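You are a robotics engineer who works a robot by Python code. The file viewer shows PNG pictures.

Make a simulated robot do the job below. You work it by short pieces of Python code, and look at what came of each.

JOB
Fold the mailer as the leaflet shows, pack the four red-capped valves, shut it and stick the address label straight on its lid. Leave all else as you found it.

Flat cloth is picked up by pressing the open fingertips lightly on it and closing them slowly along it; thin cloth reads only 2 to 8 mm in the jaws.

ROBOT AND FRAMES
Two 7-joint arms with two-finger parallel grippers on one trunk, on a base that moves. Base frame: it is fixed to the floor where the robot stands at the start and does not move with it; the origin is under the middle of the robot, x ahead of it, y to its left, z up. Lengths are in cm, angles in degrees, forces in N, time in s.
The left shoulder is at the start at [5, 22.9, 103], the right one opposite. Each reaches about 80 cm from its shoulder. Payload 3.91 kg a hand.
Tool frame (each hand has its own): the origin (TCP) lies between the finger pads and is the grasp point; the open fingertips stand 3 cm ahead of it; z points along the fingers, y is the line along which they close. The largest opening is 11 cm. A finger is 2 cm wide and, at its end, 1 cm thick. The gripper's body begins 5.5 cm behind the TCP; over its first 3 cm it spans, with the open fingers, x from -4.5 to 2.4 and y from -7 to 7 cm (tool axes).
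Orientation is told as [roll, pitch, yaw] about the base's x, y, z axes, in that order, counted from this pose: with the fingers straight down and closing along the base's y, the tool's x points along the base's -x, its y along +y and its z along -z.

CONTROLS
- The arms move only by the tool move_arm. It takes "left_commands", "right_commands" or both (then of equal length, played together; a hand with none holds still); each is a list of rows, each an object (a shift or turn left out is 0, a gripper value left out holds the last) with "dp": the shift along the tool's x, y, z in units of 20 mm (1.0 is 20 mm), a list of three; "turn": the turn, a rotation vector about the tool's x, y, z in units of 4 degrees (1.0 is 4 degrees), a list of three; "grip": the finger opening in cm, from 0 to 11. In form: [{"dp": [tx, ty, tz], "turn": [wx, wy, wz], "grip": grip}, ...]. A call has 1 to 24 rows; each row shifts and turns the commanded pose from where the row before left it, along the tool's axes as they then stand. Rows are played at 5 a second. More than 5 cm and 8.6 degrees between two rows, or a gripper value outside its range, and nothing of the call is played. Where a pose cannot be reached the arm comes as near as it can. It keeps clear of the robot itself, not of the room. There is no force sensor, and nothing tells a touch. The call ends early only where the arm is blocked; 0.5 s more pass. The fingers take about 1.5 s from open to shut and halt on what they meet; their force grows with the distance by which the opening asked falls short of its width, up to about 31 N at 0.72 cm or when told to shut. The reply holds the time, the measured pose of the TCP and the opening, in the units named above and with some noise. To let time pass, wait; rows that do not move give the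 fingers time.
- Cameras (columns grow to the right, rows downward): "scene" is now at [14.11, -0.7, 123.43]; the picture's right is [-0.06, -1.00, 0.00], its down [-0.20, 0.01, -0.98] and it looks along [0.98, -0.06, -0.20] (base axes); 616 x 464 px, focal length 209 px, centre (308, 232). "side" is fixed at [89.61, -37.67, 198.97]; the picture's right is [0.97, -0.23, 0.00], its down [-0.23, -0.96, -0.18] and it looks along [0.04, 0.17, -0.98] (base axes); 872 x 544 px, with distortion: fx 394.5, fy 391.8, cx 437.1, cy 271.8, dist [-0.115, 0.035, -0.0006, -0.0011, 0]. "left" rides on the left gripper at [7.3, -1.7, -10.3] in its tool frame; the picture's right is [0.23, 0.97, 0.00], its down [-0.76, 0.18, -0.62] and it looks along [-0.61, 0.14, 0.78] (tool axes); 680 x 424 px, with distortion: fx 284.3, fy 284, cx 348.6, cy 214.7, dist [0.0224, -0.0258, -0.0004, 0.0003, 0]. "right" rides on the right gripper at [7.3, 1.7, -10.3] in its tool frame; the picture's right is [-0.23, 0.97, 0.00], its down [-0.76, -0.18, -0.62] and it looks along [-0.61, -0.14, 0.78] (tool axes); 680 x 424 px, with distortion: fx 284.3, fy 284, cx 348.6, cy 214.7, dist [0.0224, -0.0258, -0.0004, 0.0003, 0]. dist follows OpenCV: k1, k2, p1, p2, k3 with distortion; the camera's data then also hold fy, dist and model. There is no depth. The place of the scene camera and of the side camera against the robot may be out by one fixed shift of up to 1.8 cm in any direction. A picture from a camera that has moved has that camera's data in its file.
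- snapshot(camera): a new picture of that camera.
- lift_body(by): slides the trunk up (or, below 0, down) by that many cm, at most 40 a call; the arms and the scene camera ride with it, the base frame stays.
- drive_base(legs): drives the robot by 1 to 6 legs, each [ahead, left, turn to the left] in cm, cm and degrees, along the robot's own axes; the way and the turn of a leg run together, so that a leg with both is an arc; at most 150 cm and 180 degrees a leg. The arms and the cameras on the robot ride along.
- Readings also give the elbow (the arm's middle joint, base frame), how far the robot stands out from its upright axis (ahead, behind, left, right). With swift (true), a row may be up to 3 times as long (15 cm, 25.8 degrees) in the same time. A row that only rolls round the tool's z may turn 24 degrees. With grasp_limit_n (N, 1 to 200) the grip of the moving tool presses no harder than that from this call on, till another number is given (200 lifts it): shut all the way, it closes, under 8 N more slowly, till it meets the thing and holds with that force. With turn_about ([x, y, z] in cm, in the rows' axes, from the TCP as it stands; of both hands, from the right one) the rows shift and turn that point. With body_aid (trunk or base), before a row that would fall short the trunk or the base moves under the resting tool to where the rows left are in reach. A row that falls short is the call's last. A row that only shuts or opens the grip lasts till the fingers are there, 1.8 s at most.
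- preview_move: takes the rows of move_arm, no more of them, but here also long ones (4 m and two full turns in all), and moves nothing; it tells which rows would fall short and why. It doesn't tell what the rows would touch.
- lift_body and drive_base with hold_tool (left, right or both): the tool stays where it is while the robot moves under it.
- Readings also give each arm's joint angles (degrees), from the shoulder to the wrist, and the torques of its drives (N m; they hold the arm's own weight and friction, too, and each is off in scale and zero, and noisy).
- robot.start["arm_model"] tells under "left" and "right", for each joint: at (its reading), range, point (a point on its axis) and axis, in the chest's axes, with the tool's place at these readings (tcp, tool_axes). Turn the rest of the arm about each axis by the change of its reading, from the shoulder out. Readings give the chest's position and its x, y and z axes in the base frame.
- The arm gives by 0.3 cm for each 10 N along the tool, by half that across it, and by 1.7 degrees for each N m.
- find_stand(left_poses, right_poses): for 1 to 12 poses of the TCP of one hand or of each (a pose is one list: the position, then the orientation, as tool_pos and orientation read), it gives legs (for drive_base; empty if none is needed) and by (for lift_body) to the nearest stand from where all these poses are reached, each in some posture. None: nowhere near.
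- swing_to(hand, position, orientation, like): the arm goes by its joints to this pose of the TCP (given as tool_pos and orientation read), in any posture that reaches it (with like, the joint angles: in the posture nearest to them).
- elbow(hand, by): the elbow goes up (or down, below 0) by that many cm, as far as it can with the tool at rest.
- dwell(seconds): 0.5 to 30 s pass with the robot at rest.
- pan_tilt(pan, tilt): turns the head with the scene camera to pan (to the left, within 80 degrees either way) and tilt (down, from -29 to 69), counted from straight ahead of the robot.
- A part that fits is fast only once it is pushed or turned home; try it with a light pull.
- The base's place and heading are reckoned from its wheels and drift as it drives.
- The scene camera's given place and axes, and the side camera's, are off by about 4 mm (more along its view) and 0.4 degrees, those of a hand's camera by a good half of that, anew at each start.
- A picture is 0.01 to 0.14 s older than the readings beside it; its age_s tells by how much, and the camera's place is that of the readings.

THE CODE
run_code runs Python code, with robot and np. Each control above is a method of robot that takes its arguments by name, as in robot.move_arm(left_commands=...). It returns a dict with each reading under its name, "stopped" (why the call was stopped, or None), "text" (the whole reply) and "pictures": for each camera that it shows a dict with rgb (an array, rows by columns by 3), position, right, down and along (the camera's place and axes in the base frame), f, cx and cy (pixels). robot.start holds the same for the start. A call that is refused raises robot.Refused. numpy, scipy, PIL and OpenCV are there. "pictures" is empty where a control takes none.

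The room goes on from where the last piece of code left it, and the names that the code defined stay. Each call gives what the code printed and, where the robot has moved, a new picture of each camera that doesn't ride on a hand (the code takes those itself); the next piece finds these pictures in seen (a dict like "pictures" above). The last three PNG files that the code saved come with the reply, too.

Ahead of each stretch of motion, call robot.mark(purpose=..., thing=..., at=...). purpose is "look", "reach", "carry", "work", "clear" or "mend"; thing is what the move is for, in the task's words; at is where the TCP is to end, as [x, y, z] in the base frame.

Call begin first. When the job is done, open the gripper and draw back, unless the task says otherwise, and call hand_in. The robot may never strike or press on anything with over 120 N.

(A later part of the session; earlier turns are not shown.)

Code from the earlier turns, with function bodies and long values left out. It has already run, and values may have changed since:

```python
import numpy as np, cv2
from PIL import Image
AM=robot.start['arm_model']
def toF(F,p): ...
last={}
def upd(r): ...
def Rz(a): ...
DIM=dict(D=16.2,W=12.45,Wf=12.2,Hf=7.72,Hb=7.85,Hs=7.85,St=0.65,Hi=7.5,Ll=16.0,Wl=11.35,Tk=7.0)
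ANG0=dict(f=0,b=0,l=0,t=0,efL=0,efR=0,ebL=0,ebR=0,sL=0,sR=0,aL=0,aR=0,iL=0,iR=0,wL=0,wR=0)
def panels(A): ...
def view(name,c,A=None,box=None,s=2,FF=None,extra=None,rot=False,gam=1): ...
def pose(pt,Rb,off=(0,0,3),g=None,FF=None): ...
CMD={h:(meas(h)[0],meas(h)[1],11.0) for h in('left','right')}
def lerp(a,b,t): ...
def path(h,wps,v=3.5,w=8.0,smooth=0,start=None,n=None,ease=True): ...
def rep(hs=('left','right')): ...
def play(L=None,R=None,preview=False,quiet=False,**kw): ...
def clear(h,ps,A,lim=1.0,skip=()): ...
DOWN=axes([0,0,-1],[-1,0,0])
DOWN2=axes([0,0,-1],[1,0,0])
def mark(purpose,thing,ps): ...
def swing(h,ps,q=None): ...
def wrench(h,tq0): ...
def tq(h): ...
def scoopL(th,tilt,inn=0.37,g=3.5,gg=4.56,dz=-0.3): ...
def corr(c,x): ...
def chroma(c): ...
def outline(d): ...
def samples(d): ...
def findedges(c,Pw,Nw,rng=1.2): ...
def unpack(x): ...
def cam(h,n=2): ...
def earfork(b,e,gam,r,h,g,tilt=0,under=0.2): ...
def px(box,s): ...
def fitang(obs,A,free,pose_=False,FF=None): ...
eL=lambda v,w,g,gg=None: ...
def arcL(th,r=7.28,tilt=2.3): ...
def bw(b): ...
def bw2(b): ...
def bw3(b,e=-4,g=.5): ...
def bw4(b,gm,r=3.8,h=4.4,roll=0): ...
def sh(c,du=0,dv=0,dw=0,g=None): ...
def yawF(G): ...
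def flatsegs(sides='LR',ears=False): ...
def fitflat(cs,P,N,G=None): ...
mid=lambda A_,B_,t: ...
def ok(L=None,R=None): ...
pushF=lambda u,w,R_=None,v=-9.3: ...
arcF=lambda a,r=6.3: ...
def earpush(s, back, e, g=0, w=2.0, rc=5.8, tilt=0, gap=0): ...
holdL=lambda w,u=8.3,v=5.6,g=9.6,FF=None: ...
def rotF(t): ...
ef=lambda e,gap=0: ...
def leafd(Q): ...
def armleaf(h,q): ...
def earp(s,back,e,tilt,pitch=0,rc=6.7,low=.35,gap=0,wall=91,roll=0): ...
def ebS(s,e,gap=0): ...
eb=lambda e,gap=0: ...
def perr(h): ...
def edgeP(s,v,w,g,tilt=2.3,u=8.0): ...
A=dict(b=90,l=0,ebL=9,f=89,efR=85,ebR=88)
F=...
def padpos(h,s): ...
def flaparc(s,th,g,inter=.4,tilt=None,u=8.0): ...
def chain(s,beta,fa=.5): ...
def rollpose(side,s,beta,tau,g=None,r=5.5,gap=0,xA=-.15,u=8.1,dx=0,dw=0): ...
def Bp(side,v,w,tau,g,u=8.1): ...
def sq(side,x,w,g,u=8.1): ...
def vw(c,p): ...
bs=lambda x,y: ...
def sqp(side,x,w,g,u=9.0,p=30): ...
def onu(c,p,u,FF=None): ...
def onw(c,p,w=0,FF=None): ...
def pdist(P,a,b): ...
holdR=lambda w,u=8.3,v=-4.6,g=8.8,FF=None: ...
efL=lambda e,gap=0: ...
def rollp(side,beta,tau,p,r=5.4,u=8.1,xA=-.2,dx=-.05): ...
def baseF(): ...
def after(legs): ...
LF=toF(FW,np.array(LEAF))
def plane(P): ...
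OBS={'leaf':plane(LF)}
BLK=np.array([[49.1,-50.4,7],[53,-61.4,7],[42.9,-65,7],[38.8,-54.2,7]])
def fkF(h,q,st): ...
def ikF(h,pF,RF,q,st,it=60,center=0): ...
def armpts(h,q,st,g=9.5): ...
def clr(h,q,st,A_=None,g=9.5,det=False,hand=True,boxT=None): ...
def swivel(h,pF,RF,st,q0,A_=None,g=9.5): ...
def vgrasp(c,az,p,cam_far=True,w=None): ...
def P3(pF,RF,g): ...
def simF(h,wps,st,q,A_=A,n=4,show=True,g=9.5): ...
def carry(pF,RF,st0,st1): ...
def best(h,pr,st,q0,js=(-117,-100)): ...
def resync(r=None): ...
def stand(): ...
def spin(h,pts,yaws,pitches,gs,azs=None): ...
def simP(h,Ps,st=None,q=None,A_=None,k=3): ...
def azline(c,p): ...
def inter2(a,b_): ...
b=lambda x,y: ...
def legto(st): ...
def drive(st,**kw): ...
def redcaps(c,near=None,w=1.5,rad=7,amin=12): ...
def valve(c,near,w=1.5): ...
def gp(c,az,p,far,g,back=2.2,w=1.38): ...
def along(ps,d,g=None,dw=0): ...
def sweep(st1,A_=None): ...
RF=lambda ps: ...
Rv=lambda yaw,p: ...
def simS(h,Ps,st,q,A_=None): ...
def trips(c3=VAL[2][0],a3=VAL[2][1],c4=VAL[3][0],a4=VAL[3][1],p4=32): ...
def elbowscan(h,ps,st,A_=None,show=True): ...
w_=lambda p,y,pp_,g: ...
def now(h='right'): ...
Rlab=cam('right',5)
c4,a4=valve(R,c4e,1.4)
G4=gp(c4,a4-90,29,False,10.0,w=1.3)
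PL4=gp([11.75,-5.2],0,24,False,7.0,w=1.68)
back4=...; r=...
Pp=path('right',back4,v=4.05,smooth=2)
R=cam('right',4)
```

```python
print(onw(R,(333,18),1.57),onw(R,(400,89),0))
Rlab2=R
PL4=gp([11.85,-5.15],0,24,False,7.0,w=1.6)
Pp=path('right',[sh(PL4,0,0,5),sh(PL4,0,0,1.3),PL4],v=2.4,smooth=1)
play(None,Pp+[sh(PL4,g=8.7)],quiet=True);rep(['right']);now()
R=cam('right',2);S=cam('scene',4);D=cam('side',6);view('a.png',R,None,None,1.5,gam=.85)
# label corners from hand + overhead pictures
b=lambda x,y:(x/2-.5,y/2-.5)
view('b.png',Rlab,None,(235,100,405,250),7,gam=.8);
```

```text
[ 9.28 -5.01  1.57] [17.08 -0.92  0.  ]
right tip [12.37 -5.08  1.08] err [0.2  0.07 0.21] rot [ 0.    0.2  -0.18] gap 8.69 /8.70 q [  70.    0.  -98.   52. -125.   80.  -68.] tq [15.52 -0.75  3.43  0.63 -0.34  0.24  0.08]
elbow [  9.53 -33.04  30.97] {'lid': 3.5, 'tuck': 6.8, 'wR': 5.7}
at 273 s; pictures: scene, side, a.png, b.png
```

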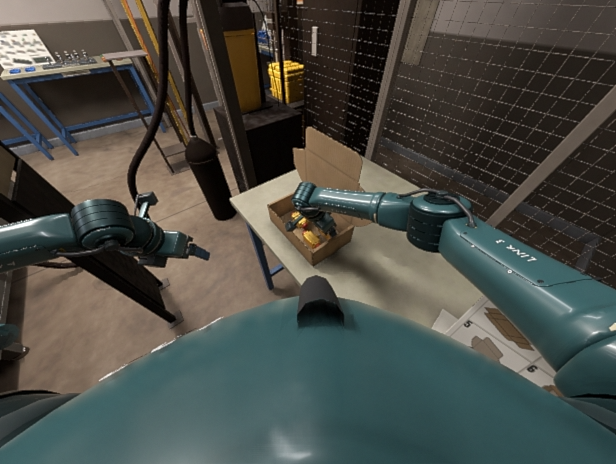

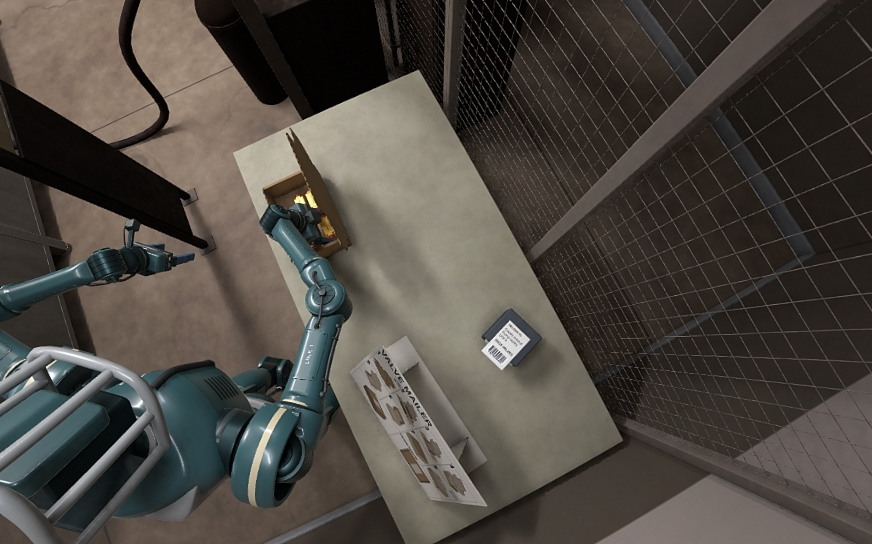

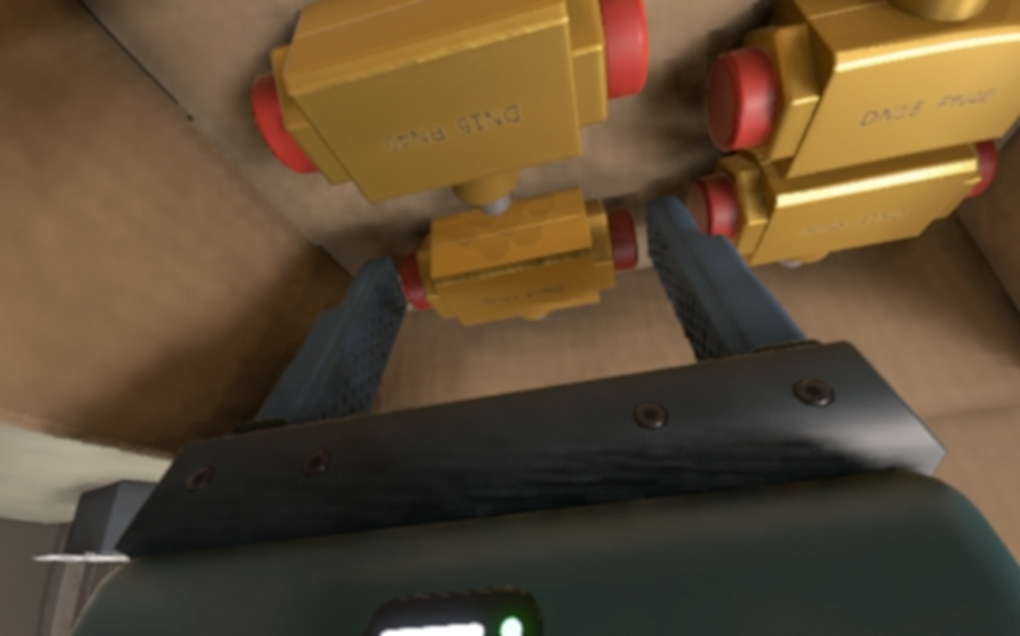

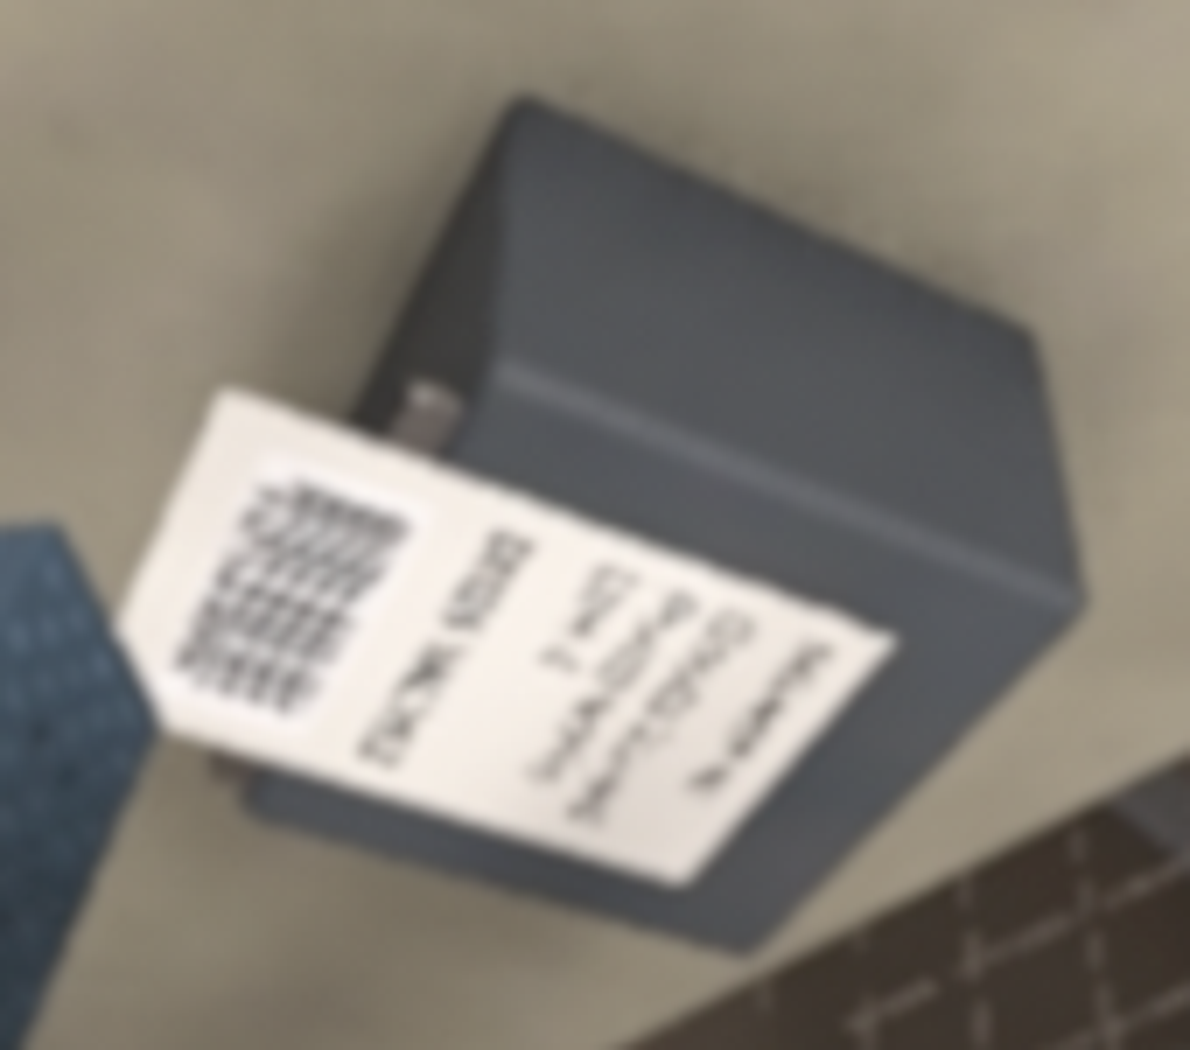

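```python
def wingp(s,th,g=.05,tau=40,out=0,x=10.2,y=3.7,A_=None):
    n='wL' if s>0 else 'wR';M,_=panels({**(A_ or A),n:th})[n];X,Y,Z=M[:3,0],s*M[:3,1],M[:3,2];t=np.radians(tau)
    z=-(np.cos(t)*X+np.sin(t)*Y);xx=np.sin(t)*X-np.cos(t)*Y;Rb=np.stack([xx,np.cross(z,xx),z],1)
    return pose(M[:3,3]+x*X+y*Y-.09*Z-out*z,Rb,(0,0,3),float(g))
def tuckp(th,l=0,g=.05,dg=25,out=0,r=3.0,v=4.0,A_=None):
    M,_=panels({**(A_ or A),'t':th,'l':l})['tuck'];X,Y,Z=M[:3,0],M[:3,1],M[:3,2];t=np.radians(dg)
    z=-(np.cos(t)*X+np.sin(t)*Y);xx=np.sin(t)*X-np.cos(t)*Y;Rb=np.stack([xx,np.cross(z,xx),z],1)
    return pose(M[:3,3]+r*X+v*Y-.09*Z-out*z,Rb,(0,0,3),float(g))
stD=(-41,-3,0,42.6)
for s,h in((1,'left'),(-1,'right')):
    q,e=ikF(h,toF(F,wingp(s,0,out=8)[0]),RF(wingp(s,0)),[85,40,-100,60,-60,80,-85],stD,100,8);print(h,np.round(q),e)
    Ps=[wingp(s,t) for t in range(0,133,6)];q=simP(h,Ps,stD,q,k=4)
    n='wL' if s>0 else 'wR'
    print([clear(h,wingp(s,t),{**A,n:t},1.6,skip=(n,)) for t in(0,60,90,110,132)])
for dg in(0,20,40):
    print('dg',dg);q,e=ikF('left',toF(F,tuckp(0,dg=dg)[0]),RF(tuckp(0,dg=dg)),[100,30,-100,50,-70,90,-20],stD,100,8)
    simP('left',[tuckp(t,l=-t*.08,dg=dg) for t in range(0,105,4)],stD,q,k=6)
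```

```text
left [ 88.  47. -89.  64. -52.  77. -78.] 0.0016481868058972303
  l 3 [14.2 16.7 20.3] [ 77.  51. -84.  84. -68.  54. -50.] e0.0 (0.3, 'wL') [-16.  43.  38.]
  l 7 [12.2 15.6 20.3] [ 74.  57. -84. 103. -99.  44.  -3.] e0.0 (1.5, 'wL') [-18.  45.  38.]
  l 11 [10.8 13.7 20.3] [  69.   53.  -80.  114. -132.   57.   44.] e0.0 (2.4, 'wL') [-17.  44.  36.]
  l 15 [10.2 11.4 20.2] [  76.   43.  -89.  115. -143.   76.   79.] e0.0 (2.9, 'wL') [-13.  39.  37.]
  l 19 [10.7  9.1 20.3] [  91.   27. -106.  106. -133.   87.  110.] e0.0 (2.9, 'lid') [-8. 32. 43.]
  l 22 [11.6  7.7 20.3] [  96.   16. -111.   94. -121.   92.  125.] e0.0 (2.6, 'lid') [-6. 27. 45.]
[{}, {}, {}, {}, {'tip+:lid': 1.55}]
right [ 88.  43. -89.  69. -54.  72. -71.] 0.0011379917700370503
  r 3 [ 14.2 -16.7  20.3] [ 78.  45. -86.  86. -74.  51. -41.] e0.0 (0.4, 'wR') [-14. -47.  38.]
  r 7 [ 12.2 -15.6  20.3] [  75.   49.  -86.  104. -108.   46.   10.] e0.0 (2.2, 'wR') [-15. -48.  37.]
  r 11 [ 10.8 -13.7  20.3] [  72.   44.  -84.  112. -136.   62.   52.] e0.0 (2.8, 'wR') [-14. -46.  35.]
  r 15 [ 10.2 -11.4  20.2] [  83.   31.  -97.  111. -141.   78.   88.] e0.0 (2.9, 'lid') [ -9. -40.  39.]
  r 19 [10.7 -9.1 20.3] [  94.   15. -109.  100. -128.   87.  115.] e0.0 (2.5, 'lid') [ -6. -32.  44.]
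  r 22 [11.6 -7.7 20.3] [  96.    5. -112.   86. -117.   92.  127.] e0.0 (1.9, 'lid') [ -5. -27.  45.]
[{}, {}, {}, {}, {'tip-:lid': 1.55}]
dg 0
  l 5 [14.3  4.  29.5] [ 103.   22. -100.   86.  -95.   77.  -25.] e0.0 (0.1, 'tuck') [-8. 30. 49.]
  l 11 [12.9  4.  28.4] [ 102.   27. -104.  106. -124.   73.   -3.] e0.0 (0.5, 'tuck') [-8. 32. 48.]
  l 17 [12.   4.  26.6] [ 100.   25. -116.  116. -157.   78.   21.] e0.0 (0.9, 'tuck') [-8. 31. 47.]
  l 23 [11.9  4.  24.3] [ 111.   -0. -145.  112. -162.   91.   58.] e1.5 (1.0, 'tuck') [-7. 19. 52.]
  l 26 [12.2  4.  23.1] [ 105.   -4. -145.  106. -162.  101.   59.] e3.7 (0.9, 'tuck') [-6. 16. 49.]
dg 20
  l 5 [14.4  5.  29.4] [ 94.  34. -90.  91. -91.  66. -36.] e0.0 (0.0, 'tuck') [-10.  36.  45.]
  l 11 [13.   5.  28.3] [  88.   41.  -89.  110. -125.   57.  -19.] e0.0 (0.6, 'tuck') [-12.  39.  42.]
  l 17 [12.2  5.  26.5] [  55.   41.  -64.  118. -162.   59.  -25.] e0.5 (0.8, 'tuck') [-16.  39.  29.]
  l 23 [12.1  5.  24.3] [   3.  -15.   -7.  116. -162.   39. -118.] e0.0 (0.6, 'tuck') [-33.  12.  13.]
  l 26 [12.3  5.  23.1] [   1.   -7.  -10.  109. -148.   19. -129.] e0.0 (0.3, 'lid') [-34.  16.  12.]
dg 40
  l 5 [14.6  5.9 28.9] [ 83.  41. -80.  90. -78.  55. -54.] e0.0 (0.1, 'tuck') [-12.  39.  40.]
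  l 11 [13.3  5.9 27.9] [  75.   48.  -78.  105. -104.   39.  -48.] e0.0 (0.4, 'tuck') [-15.  42.  37.]
  l 17 [12.6  5.9 26.2] [  48.   47.  -57.  112. -137.   32.  -50.] e0.0 (0.5, 'tuck') [-19.  41.  29.]
  l 23 [12.6  5.9 24.2] [  17.   27.  -27.  109. -132.   24. -101.] e0.0 (0.3, 'tuck') [-26.  33.  16.]
  l 26 [12.8  5.9 23.2] [  19.   32.  -36.  104. -118.    5. -118.] e0.0 (0.0, 'lid') [-26.  36.  18.]
at 273 s; pictures: none, as the robot has not moved
```

```python
print(A)
print(stand(),now('left'),now('right'))
```

```text
{'b': 91, 'l': 0, 'ebL': 89, 'f': 88, 'efR': 89, 'ebR': 89, 'aR': 88, 'iR': 92, 'sR': 90, 'efL': 89, 'sL': 90, 'aL': 85, 'iL': 95}
elbow [-62.31  -3.98  39.11] {}
elbow [  9.53 -33.04  30.97] {'lid': 3.5, 'tuck': 6.8, 'wR': 5.7}
(np.float64(-28.19602615092993), np.float64(-46.3720352684806), np.float64(51.3195327830951), np.float64(41.812180277930395)) None None
at 273 s; pictures: none, as the robot has not moved
```

```python
print(OBS.keys() if isinstance(OBS,dict) else (type(OBS),np.shape(OBS)))
print(DOWN,DOWN2,CMD,F if 'F' in globals() else None, stD, BLK, LF)
```

```text
dict_keys(['leaf', 'gusL', 'gusR', 'disp'])
[[-1.  0.  0.]
 [ 0.  1.  0.]
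 [ 0.  0. -1.]] [[ 1.  0.  0.]
 [ 0. -1.  0.]
 [ 0.  0. -1.]] {'left': (array([ 24.17,   0.94, 100.69]), array([[ 0.47,  0.86,  0.19],
       [ 0.8 , -0.51,  0.32],
       [ 0.37,  0.  , -0.93]]), 8.7), 'right': (array([63.88,  1.8 , 88.89]), array([[-0.89, -0.21,  0.4 ],
       [-0.19,  0.98,  0.09],
       [-0.41,  0.  , -0.91]]), 8.7)} (array([52.08,  4.5 , 85.28]), array([[ 0.98, -0.21,  0.  ],
       [ 0.21,  0.98,  0.  ],
       [ 0.  ,  0.  ,  1.  ]])) (-41, -3, 0, 42.6) [[ 49.1 -50.4   7. ]
 [ 53.  -61.4   7. ]
 [ 42.9 -65.    7. ]
 [ 38.8 -54.2   7. ]] [[ 15.92 -44.67  26.02]
 [ 21.3  -86.42  25.87]
 [  6.36 -88.58  -0.48]
 [  1.   -46.73  -0.14]]
at 273 s; pictures: none, as the robot has not moved
```

```python
print(DIM, ANG0)
print(AM['left']['rg'],AM['right']['rg'])
S=cam('scene');D=cam('side');R=cam('right')
view('s.png',S,A,s=1.6);view('d.png',D,A,box=(150,50,750,500),s=2);view('r.png',R,None,s=1.5)
```

```text
{'D': 16.22, 'W': 12.45, 'Wf': 12.2, 'Hf': 7.72, 'Hb': 7.85, 'Hs': 7.85, 'St': 0.65, 'Hi': 7.66, 'Ll': 16.0, 'Wl': 11.35, 'Tk': 7.0} {'f': 0, 'b': 0, 'l': 0, 't': 0, 'efL': 0, 'efR': 0, 'ebL': 0, 'ebR': 0, 'sL': 0, 'sR': 0, 'aL': 0, 'aR': 0, 'iL': 0, 'iR': 0, 'wL': 0, 'wR': 0}
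[[ -66.  170.]
 [ -23.  147.]
 [-147.  147.]
 [   2.  144.]
 [-164.  164.]
 [-115.  115.]
 [-172.  172.]] [[ -66.  170.]
 [ -23.  147.]
 [-147.  147.]
 [   2.  144.]
 [-164.  164.]
 [-115.  115.]
 [-172.  172.]]
at 273 s; pictures: s.png, d.png, r.png
```

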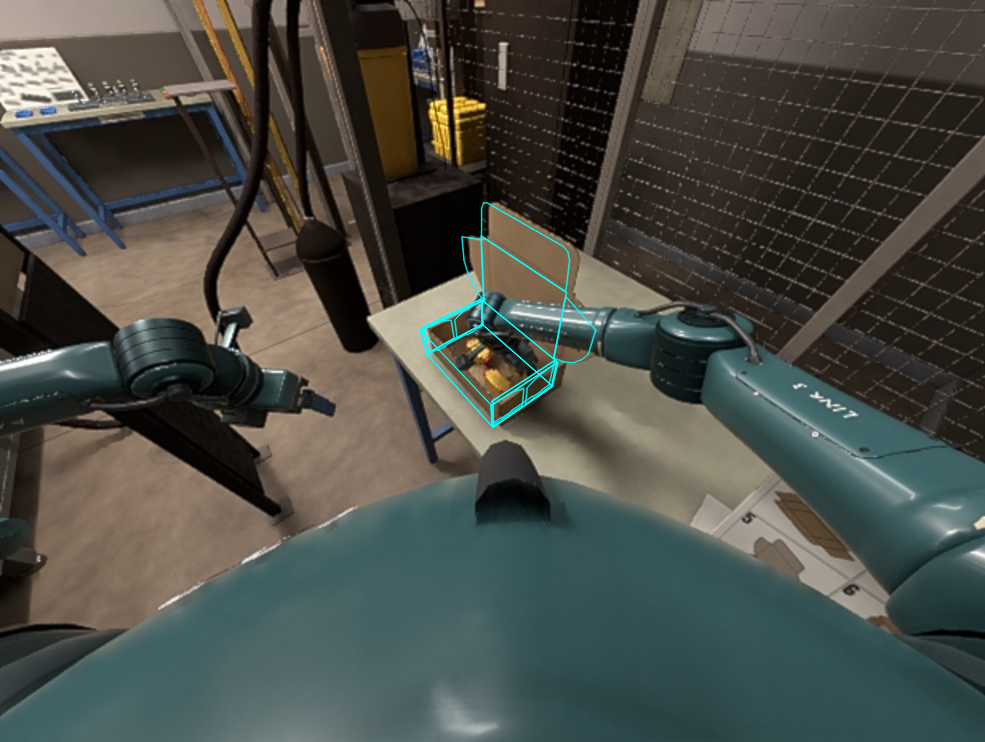

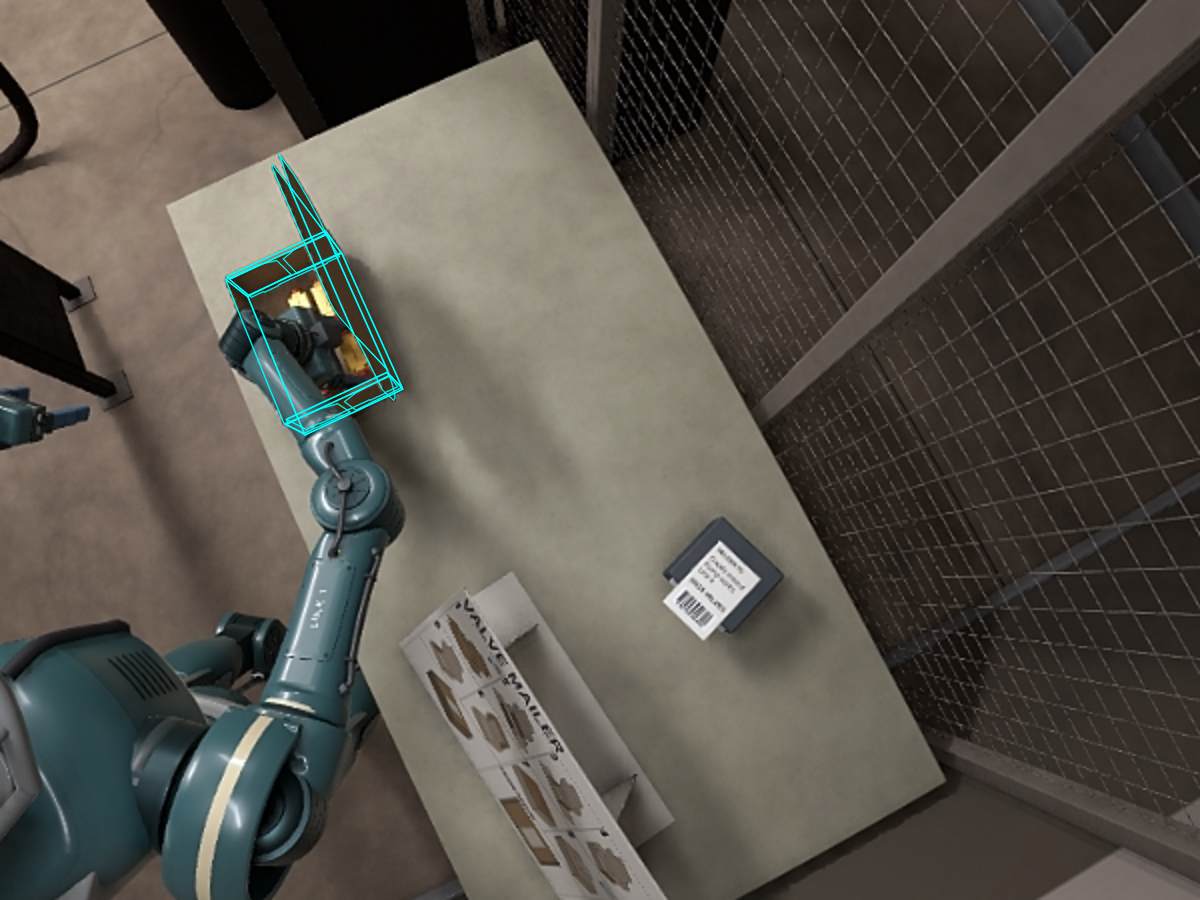

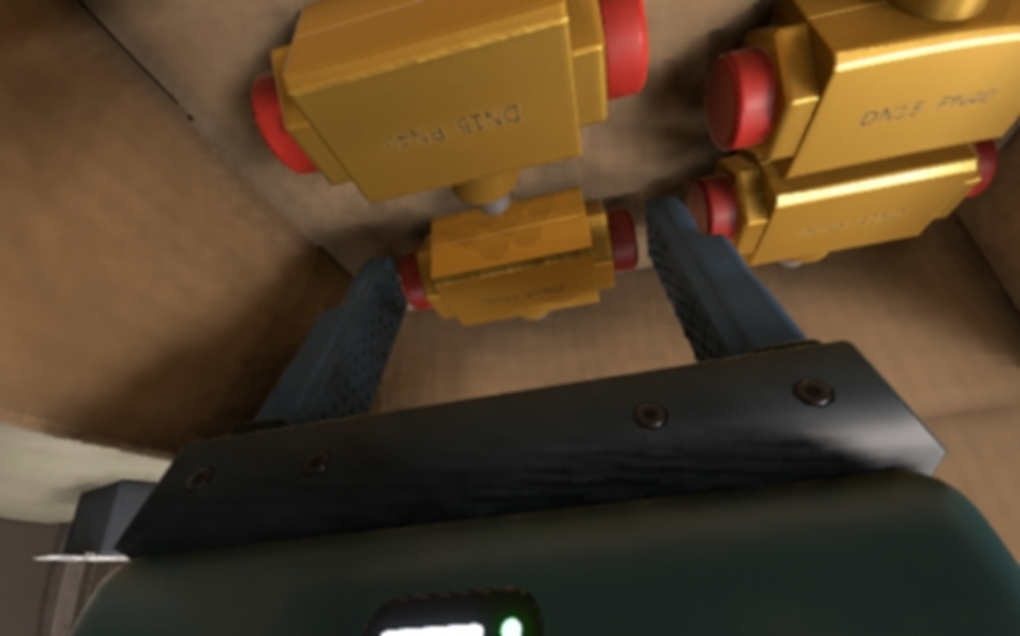

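```python
Redge=R;Dlab=D
st0=stand();print(np.round(st0,1))
for s,h in((1,'left'),(-1,'right')):
    p=wingp(s,0,3,out=8);print(h,toF(F,p[0]+3*p[1][:,2]),np.round(RF(p),2))
    pf,Rf=carry(toF(F,CMD[h][0]),RF(CMD[h]),st0,stD);print(' now carried',pf,np.round(Rf,2))
# right park in stD frame
pw=wingp(-1,0,3,out=8)
for pk in [(2,-26,28),(-2,-24,28),(5,-28,28)]:
    pf,Rf=carry(np.array(pk,float),RF(pw),stD,st0);print(pk,np.round(pf,1))
    PK=P3(pf,Rf,3.);c=CMD['right']
    Ps=path('right',[sh(c,dw=6),sh(c,du=-3,dw=16),PK],smooth=1)
    q,t=simS('right',Ps,st0,last['right_joint angles'],A);print(len(Ps),t)
    print([clr('right',q,tuple(np.array(st0)*(1-t)+np.array(stD)*t),A) for t in np.linspace(0,1,7)])
print(sweep(stD))
```

```text
[-28.2 -46.4  51.3  41.8]
left [15.89 20.19 24.18] [[-0.01 -1.    0.01]
 [-0.77  0.   -0.64]
 [ 0.64 -0.02 -0.77]]
 now carried [-2.77 27.39 16.2 ] [[ 0.92 -0.07  0.37]
 [-0.06 -1.   -0.03]
 [ 0.37  0.   -0.93]]
right [ 15.89 -20.19  24.18] [[-0.01  1.    0.01]
 [ 0.77 -0.    0.64]
 [ 0.64  0.02 -0.77]]
 now carried [15.65 -7.8   4.4 ] [[-0.57  0.78  0.25]
 [ 0.71  0.62 -0.32]
 [-0.41  0.   -0.91]]
(2, -26, 28) [ 16.6 -27.2  27.2]
15 e0.0 clr (1.0, 'tuck') margin 24(j2) end [ 80  70 -78 106 -59  70 -60]
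[(6.2, 'wR'), (6.8, 'wR'), (7.0, 'wR'), (7.0, 'wR'), (7.2, 'wR'), (8.7, 'wR'), (11.9, 'wR')]
(-2, -24, 28) [ 12.6 -29.1  27.2]
15 e0.0 clr (2.0, 'tuck') margin 24(j2) end [ 79  74 -78 116 -61  66 -54]
[(7.2, 'wR'), (6.7, 'wR'), (6.6, 'wR'), (7.0, 'wR'), (8.2, 'wR'), (10.7, 'wR'), (14.4, 'wR')]
(5, -28, 28) [ 20.1 -26.1  27.2]
15 e0.0 clr (0.1, 'tuck') margin 24(j2) end [ 81  67 -79  97 -58  73 -65]
[(7.9, 'wR'), (7.7, 'leaf'), (9.1, 'leaf'), (9.0, 'wR'), (8.6, 'wR'), (9.0, 'wR'), (11.3, 'wR')]
[(3.5, 'lid'), (0.0, 'lid'), (-0.3, 'lid'), (-2.1, 'lid'), (-2.7, 'lid'), (-2.3, 'lid'), (-0.6, 'lid')]
at 273 s; pictures: none, as the robot has not moved
```

```python
pf,Rf=carry(np.array((-3,-26,27.),float),RF(pw),stD,st0);print(pf)
PK=P3(pf,Rf,3.);c=CMD['right']
m1=sh(c,du=-5,dv=-1,dw=16);m2=lerp(m1,PK,.5);m2=sh(m2,du=-6,dw=2,g=6)
Ps=path('right',[sh(c,dw=5),sh(c,du=-.7,dw=9),m1,m2,PK],smooth=1)
q=simP('right',Ps,st0,k=1,A_=A)
print([clear('right',p,A,1.0) for p in Ps])
print([clr('right',q,tuple(np.array(st0)*(1-t)+np.array(stD)*t),A) for t in np.linspace(0,1,7)])
print([clr('left',last['left_joint angles'],tuple(np.array(st0)*(1-t)+np.array(stD)*t),A) for t in np.linspace(0,1,7)])
ok(R=Ps)
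print(legto(stD))
```

```text
[ 13.51 -31.08  26.21]
  r 0 [11.  -5.2  5.4] [  74.    1. -102.   55. -119.   79.  -66.] e0.0 (3.4, 'lid') [ 10. -33.  33.]
  r 1 [10.8 -5.2  8.7] [  79.    2. -104.   59. -115.   81.  -65.] e0.0 (3.4, 'lid') [ 11. -33.  35.]
  r 2 [10.3 -5.2 11.9] [  83.    3. -105.   63. -111.   84.  -63.] e0.0 (3.9, 'lid') [ 12. -33.  38.]
  r 3 [ 8.8 -5.5 14.9] [  88.    3. -105.   68. -108.   86.  -61.] e0.0 (5.3, 'lid') [ 12. -33.  40.]
  r 4 [ 7.1 -5.9 17.7] [  92.    3. -106.   72. -104.   88.  -58.] e0.0 (7.0, 'tuck') [ 12. -32.  42.]
  r 5 [ 6.  -8.1 19.8] [  95.    8. -105.   80.  -99.   87.  -53.] e0.0 (7.7, 'tuck') [ 14. -34.  44.]
  r 6 [  5.2 -10.5  21.4] [  98.   14. -103.   89.  -94.   85.  -47.] e0.0 (7.6, 'tuck') [ 16. -37.  45.]
  r 7 [  4.7 -13.   22.5] [  99.   20. -101.   96.  -91.   82.  -43.] e0.0 (7.5, 'tuck') [ 18. -39.  46.]
  r 8 [  4.3 -15.6  23.6] [ 99.  27. -99. 103. -88.  80. -39.] e0.0 (7.8, 'tuck') [ 20. -43.  46.]
  r 9 [  5.1 -18.2  24.3] [ 97.  36. -96. 109. -86.  77. -38.] e0.0 (7.1, 'tuck') [ 22. -47.  45.]
  r 10 [  5.9 -20.7  25. ] [ 95.  44. -93. 114. -83.  75. -37.] e0.0 (8.0, 'tuck') [ 23. -51.  44.]
  r 11 [  7.4 -23.3  25.4] [ 92.  53. -90. 117. -80.  72. -40.] e0.0 (7.3, 'wR') [ 24. -56.  43.]
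  r 12 [  9.4 -25.8  25.7] [ 88.  62. -86. 118. -75.  70. -45.] e0.0 (7.3, 'wR') [ 23. -61.  41.]
  r 13 [ 11.4 -28.4  25.9] [ 84.  70. -83. 118. -68.  68. -51.] e0.0 (8.3, 'wR') [ 22. -65.  41.]
  r 14 [ 12.8 -30.2  26.1] [ 80.  75. -80. 118. -63.  66. -56.] e0.0 (8.0, 'leaf') [ 22. -68.  40.]
  r 15 [ 13.5 -31.1  26.2] [ 78.  78. -78. 117. -60.  66. -58.] e0.0 (7.1, 'leaf') [ 21. -69.  40.]
[{'fing-:aR': 0.8, 'fing-:iR': 0.8}, {'fing-:aR': 0.91, 'fing-:iR': 0.91}, {}, {}, {}, {}, {}, {}, {}, {}, {}, {}, {}, {}, {}, {}]
[(7.1, 'leaf'), (7.8, 'leaf'), (7.9, 'wR'), (8.3, 'wR'), (9.5, 'wR'), (12.0, 'wR'), (15.7, 'wR')]
[(39.1, 'lid'), (34.4, 'lid'), (30.0, 'lid'), (25.8, 'wL'), (22.3, 'wL'), (19.8, 'wL'), (18.1, 'wL')]
every row is in reach
[7.487768336924614, 46.16706337559698, -51.3195327830951]
at 273 s; pictures: scene, side
```

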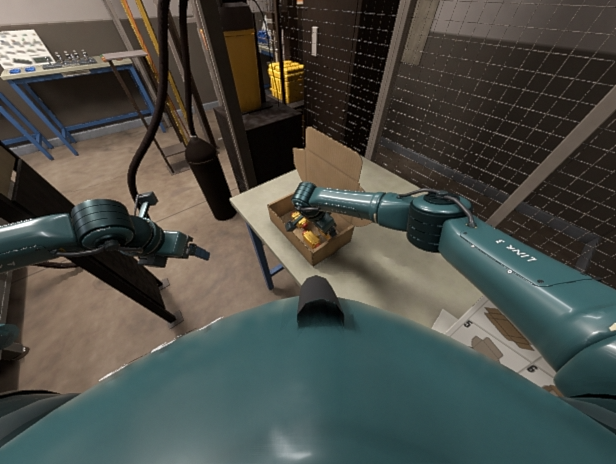

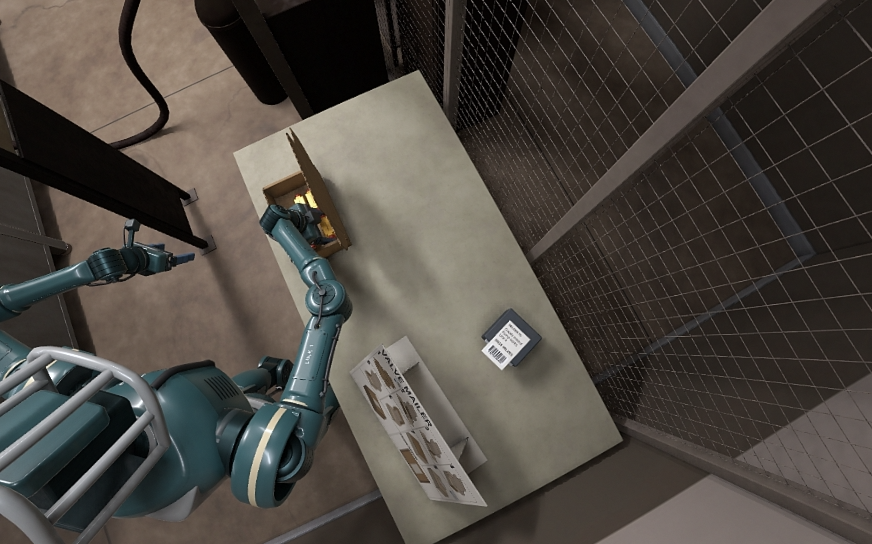

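```python
c=CMD['right'];PK2=P3(np.array([3.5,-16.5,25.]),RF(lerp(c,PK,.85)),3.)
m1=sh(c,du=-5,dv=-1,dw=16)
Ps=path('right',[sh(c,dw=5),sh(c,du=-.7,dw=9),m1,PK2],smooth=1)
q=simP('right',Ps,st0,k=3,A_=A)
if ok(R=Ps):
    mark('clear','valve',PK2);play(R=Ps);now('right')
    print(sweep(stD))
```

```text
r 2 [10.2 -5.2 12.1] [  84.    3. -105.   64. -111.   84.  -63.] e0.0 (4.0, 'lid') [ 12. -33.  38.]
  r 5 [ 6.2 -7.4 19.5] [  94.    8. -104.   78.  -98.   86.  -53.] e0.0 (7.3, 'tuck') [ 14. -34.  44.]
  r 8 [  4.7 -11.3  22.3] [ 95.  22. -97.  92. -88.  78. -43.] e0.0 (6.0, 'tuck') [ 19. -40.  44.]
  r 11 [  3.8 -15.2  24.3] [ 89.  38. -89. 105. -82.  68. -36.] e0.0 (5.7, 'tuck') [ 22. -48.  41.]
  r 13 [  3.5 -16.5  25. ] [ 85.  43. -85. 109. -80.  65. -33.] e0.0 (6.4, 'tuck') [ 23. -50.  40.]
every row is in reach
t 276.1 rows 14 chest z 127.63
left tip [-27.3    3.23  12.64] err [-0.05 -0.05  0.01] rot [ 0.14  0.   -0.06] gap 8.7 /8.70 q [  65.   80.  -84.  131. -123.   65.   54.] tq [ 6.84  2.3   5.75  0.63 -0.03 -0.01  0.05]
right tip [  2.41 -15.64  22.59] err [ 0.09 -0.11  0.17] rot [-0.13  0.04 -0.28] gap 2.96 /3.00 q [ 64.  38. -60. 109. -92.  81. -32.] tq [12.21  0.64  5.37  0.99  0.32 -0.57  0.  ]
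elbow [ 21.11 -49.41  32.02] {'leaf': 1.6, 'tuck': 6.0}
[(1.6, 'leaf'), (0.1, 'leaf'), (0.2, 'leaf'), (2.2, 'tuck'), (2.9, 'tuck'), (4.7, 'tuck'), (7.4, 'tuck')]
at 276 s; pictures: scene, side
```

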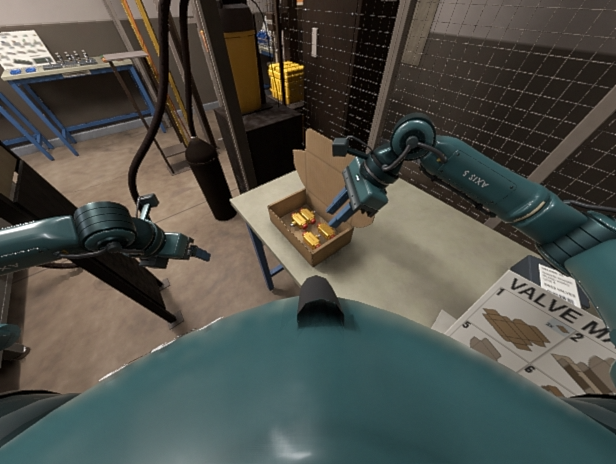

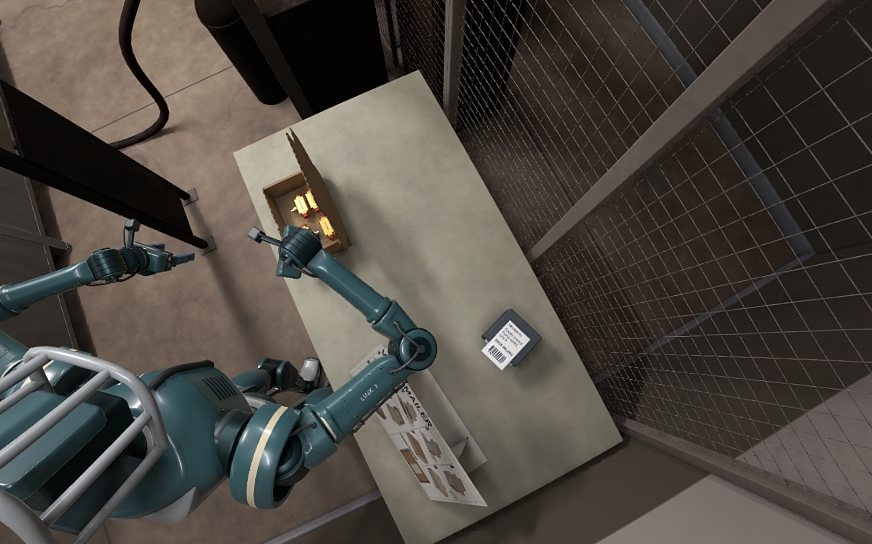

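```python
D=cam('side')
def arc(st1,n=9,st0=None):
    st0=np.array(st0 or stand());th=st1[2]-st0[2];d=Rz(-st0[2]-th/2)[:2,:2]@(np.array(st1[:2])-st0[:2])
    if abs(th)>1e-3: d*=np.radians(th/2)/np.sin(np.radians(th/2))
    out=[]
    for t in np.linspace(0,1,n):
        a=th*t;k=np.sin(np.radians(a/2))/np.radians(a/2) if abs(a)>1e-6 else 1
        p=st0[:2]+Rz(st0[2]+a/2)[:2,:2]@(d*t*k);out.append((p[0],p[1],st0[2]+a,st0[3]))
    return out
for st in arc(stD): print(np.round(st,1),clr('right',last['right_joint angles'],st,A,3,det=True),clr('left',last['left_joint angles'],st,A,9,det=True))
a=view(None,D,None,box=(330,320,560,520),s=3);b=view(None,Dlab,None,box=(330,320,560,520),s=3)
Image.fromarray(np.c_[a.transpose(0,2,1),b.transpose(0,2,1)].transpose(0,2,1)).save('d.png')
```

```text
[-28.2 -46.4  51.3  42.4] {'leaf': 1.6, 'tuck': 6.6} {}
[-31.9 -41.8  44.9  42.4] {'leaf': -0.2, 'tuck': 6.9} {}
[-35.  -36.9  38.5  42.4] {'leaf': 0.8, 'gusL': 8.0, 'tuck': 7.2} {}
[-37.6 -31.6  32.1  42.4] {'leaf': 3.7, 'tuck': 7.5} {}
[-39.5 -26.1  25.7  42.4] {'leaf': 7.4, 'tuck': 7.7} {}
[-40.9 -20.5  19.2  42.4] {'tuck': 7.9} {}
[-41.6 -14.7  12.8  42.4] {} {}
[-41.6  -8.8   6.4  42.4] {} {}
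[-41.   -3.    0.   42.4] {} {}
at 276 s; pictures: d.png
```

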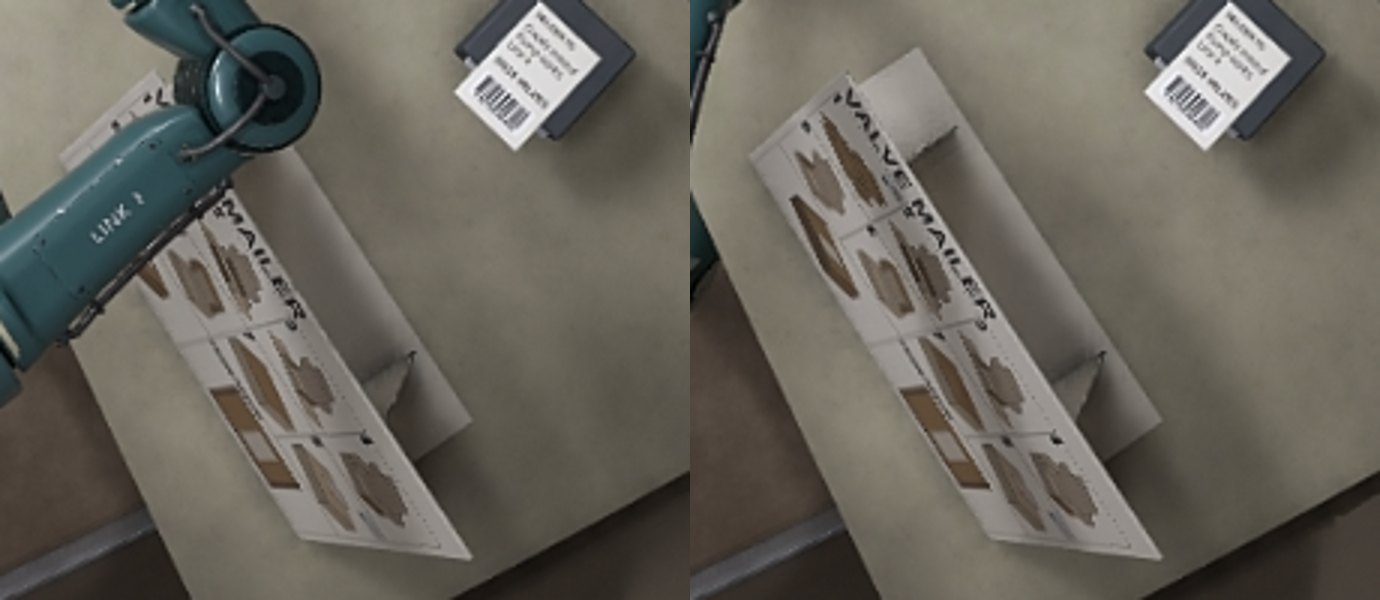

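```python
pf,Rf=carry(toF(F,CMD['right'][0]),RF(CMD['right']),stand(),stD)
mark('reach','mailer lid wings',P3(pf,Rf,3))
upd(robot.elbow(hand='right',by=7));now('right')
cl=[clr('right',last['right_joint angles'],st,A,3) for st in arc(stD)];print(cl)
if min(cl)[0]>3.5:
    drive(stD);rep()
    upd(robot.pan_tilt(pan=0,tilt=35)) if False else None
    S=cam('scene');D=cam('side');R=cam('right');L=cam('left')
    view('s.png',S,A,s=1.6);view('r.png',R,A,s=1.5);view('l.png',L,A,s=1.5)
```

```text
elbow [ 22.86 -50.04  39.26] {'tuck': 6.0}
[(6.6, 'tuck'), (6.9, 'tuck'), (7.1, 'leaf'), (7.5, 'tuck'), (7.7, 'tuck'), (7.9, 'tuck'), (8.1, 'tuck'), (8.3, 'tuck'), (8.4, 'tuck')]
leg [  7.5  46.2 -51.3] now [-40.7  -4.    0.2  42.1] t 282.0
left tip [-1.46 26.54 12.75] err [0. 0. 0.] rot [0. 0. 0.] gap 8.7 /8.70 q [  65.   80.  -84.  131. -123.   65.   54.] tq [ 6.76  3.    5.62  0.53 -0.05  0.    0.04]
right tip [ 2.31 -8.36 22.71] err [0. 0. 0.] rot [0. 0. 0.] gap 2.96 /3.00 q [ 83.  42. -83. 109. -81.  66. -32.] tq [12.49  0.44  5.87  0.08  0.23 -0.51  0.01]
at 282 s; pictures: scene, side, s.png, r.png, l.png
```

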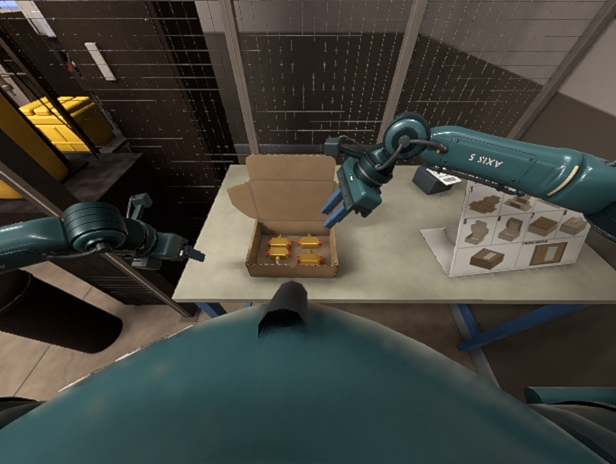

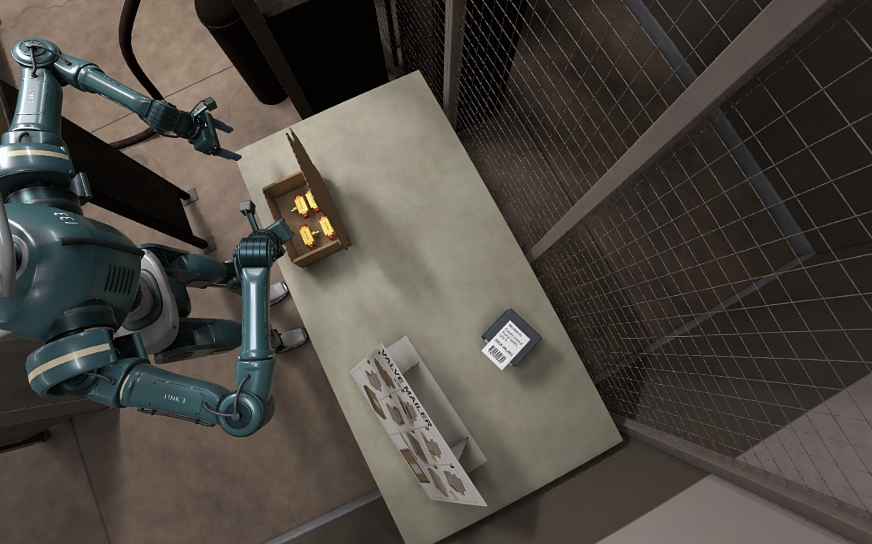

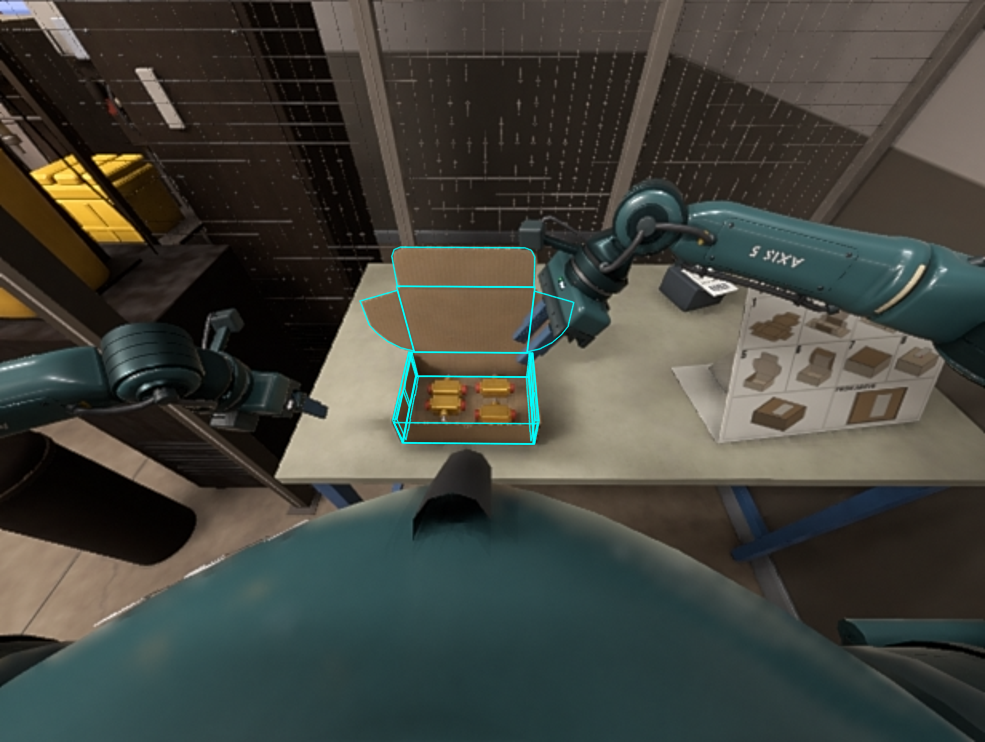

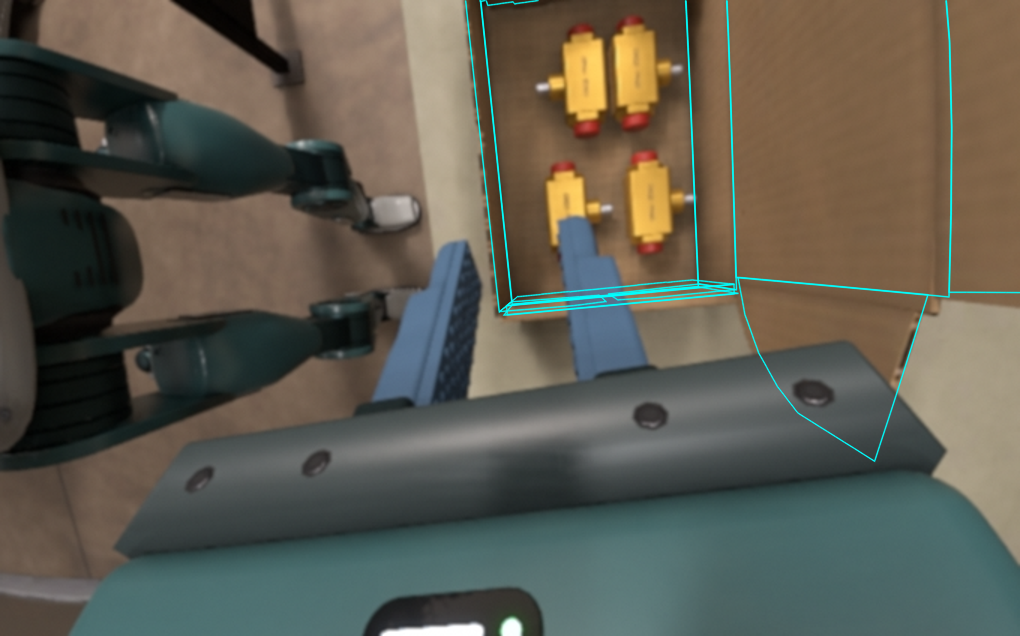

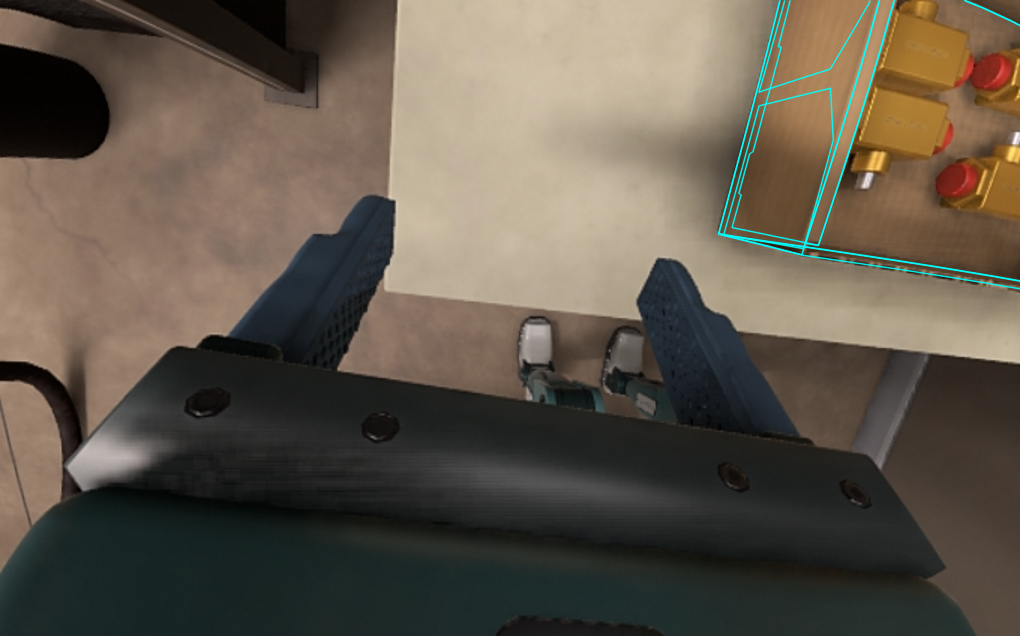

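```python
S=cam('scene',4);R=cam('right',3)
view('s.png',S,None,box=(215,140,375,290),s=7);view('r.png',R,None,box=(290,0,680,290),s=3);view('l.png',S,A,box=(215,140,375,290),s=7)
```

```text
at 282 s; pictures: s.png, r.png, l.png
```

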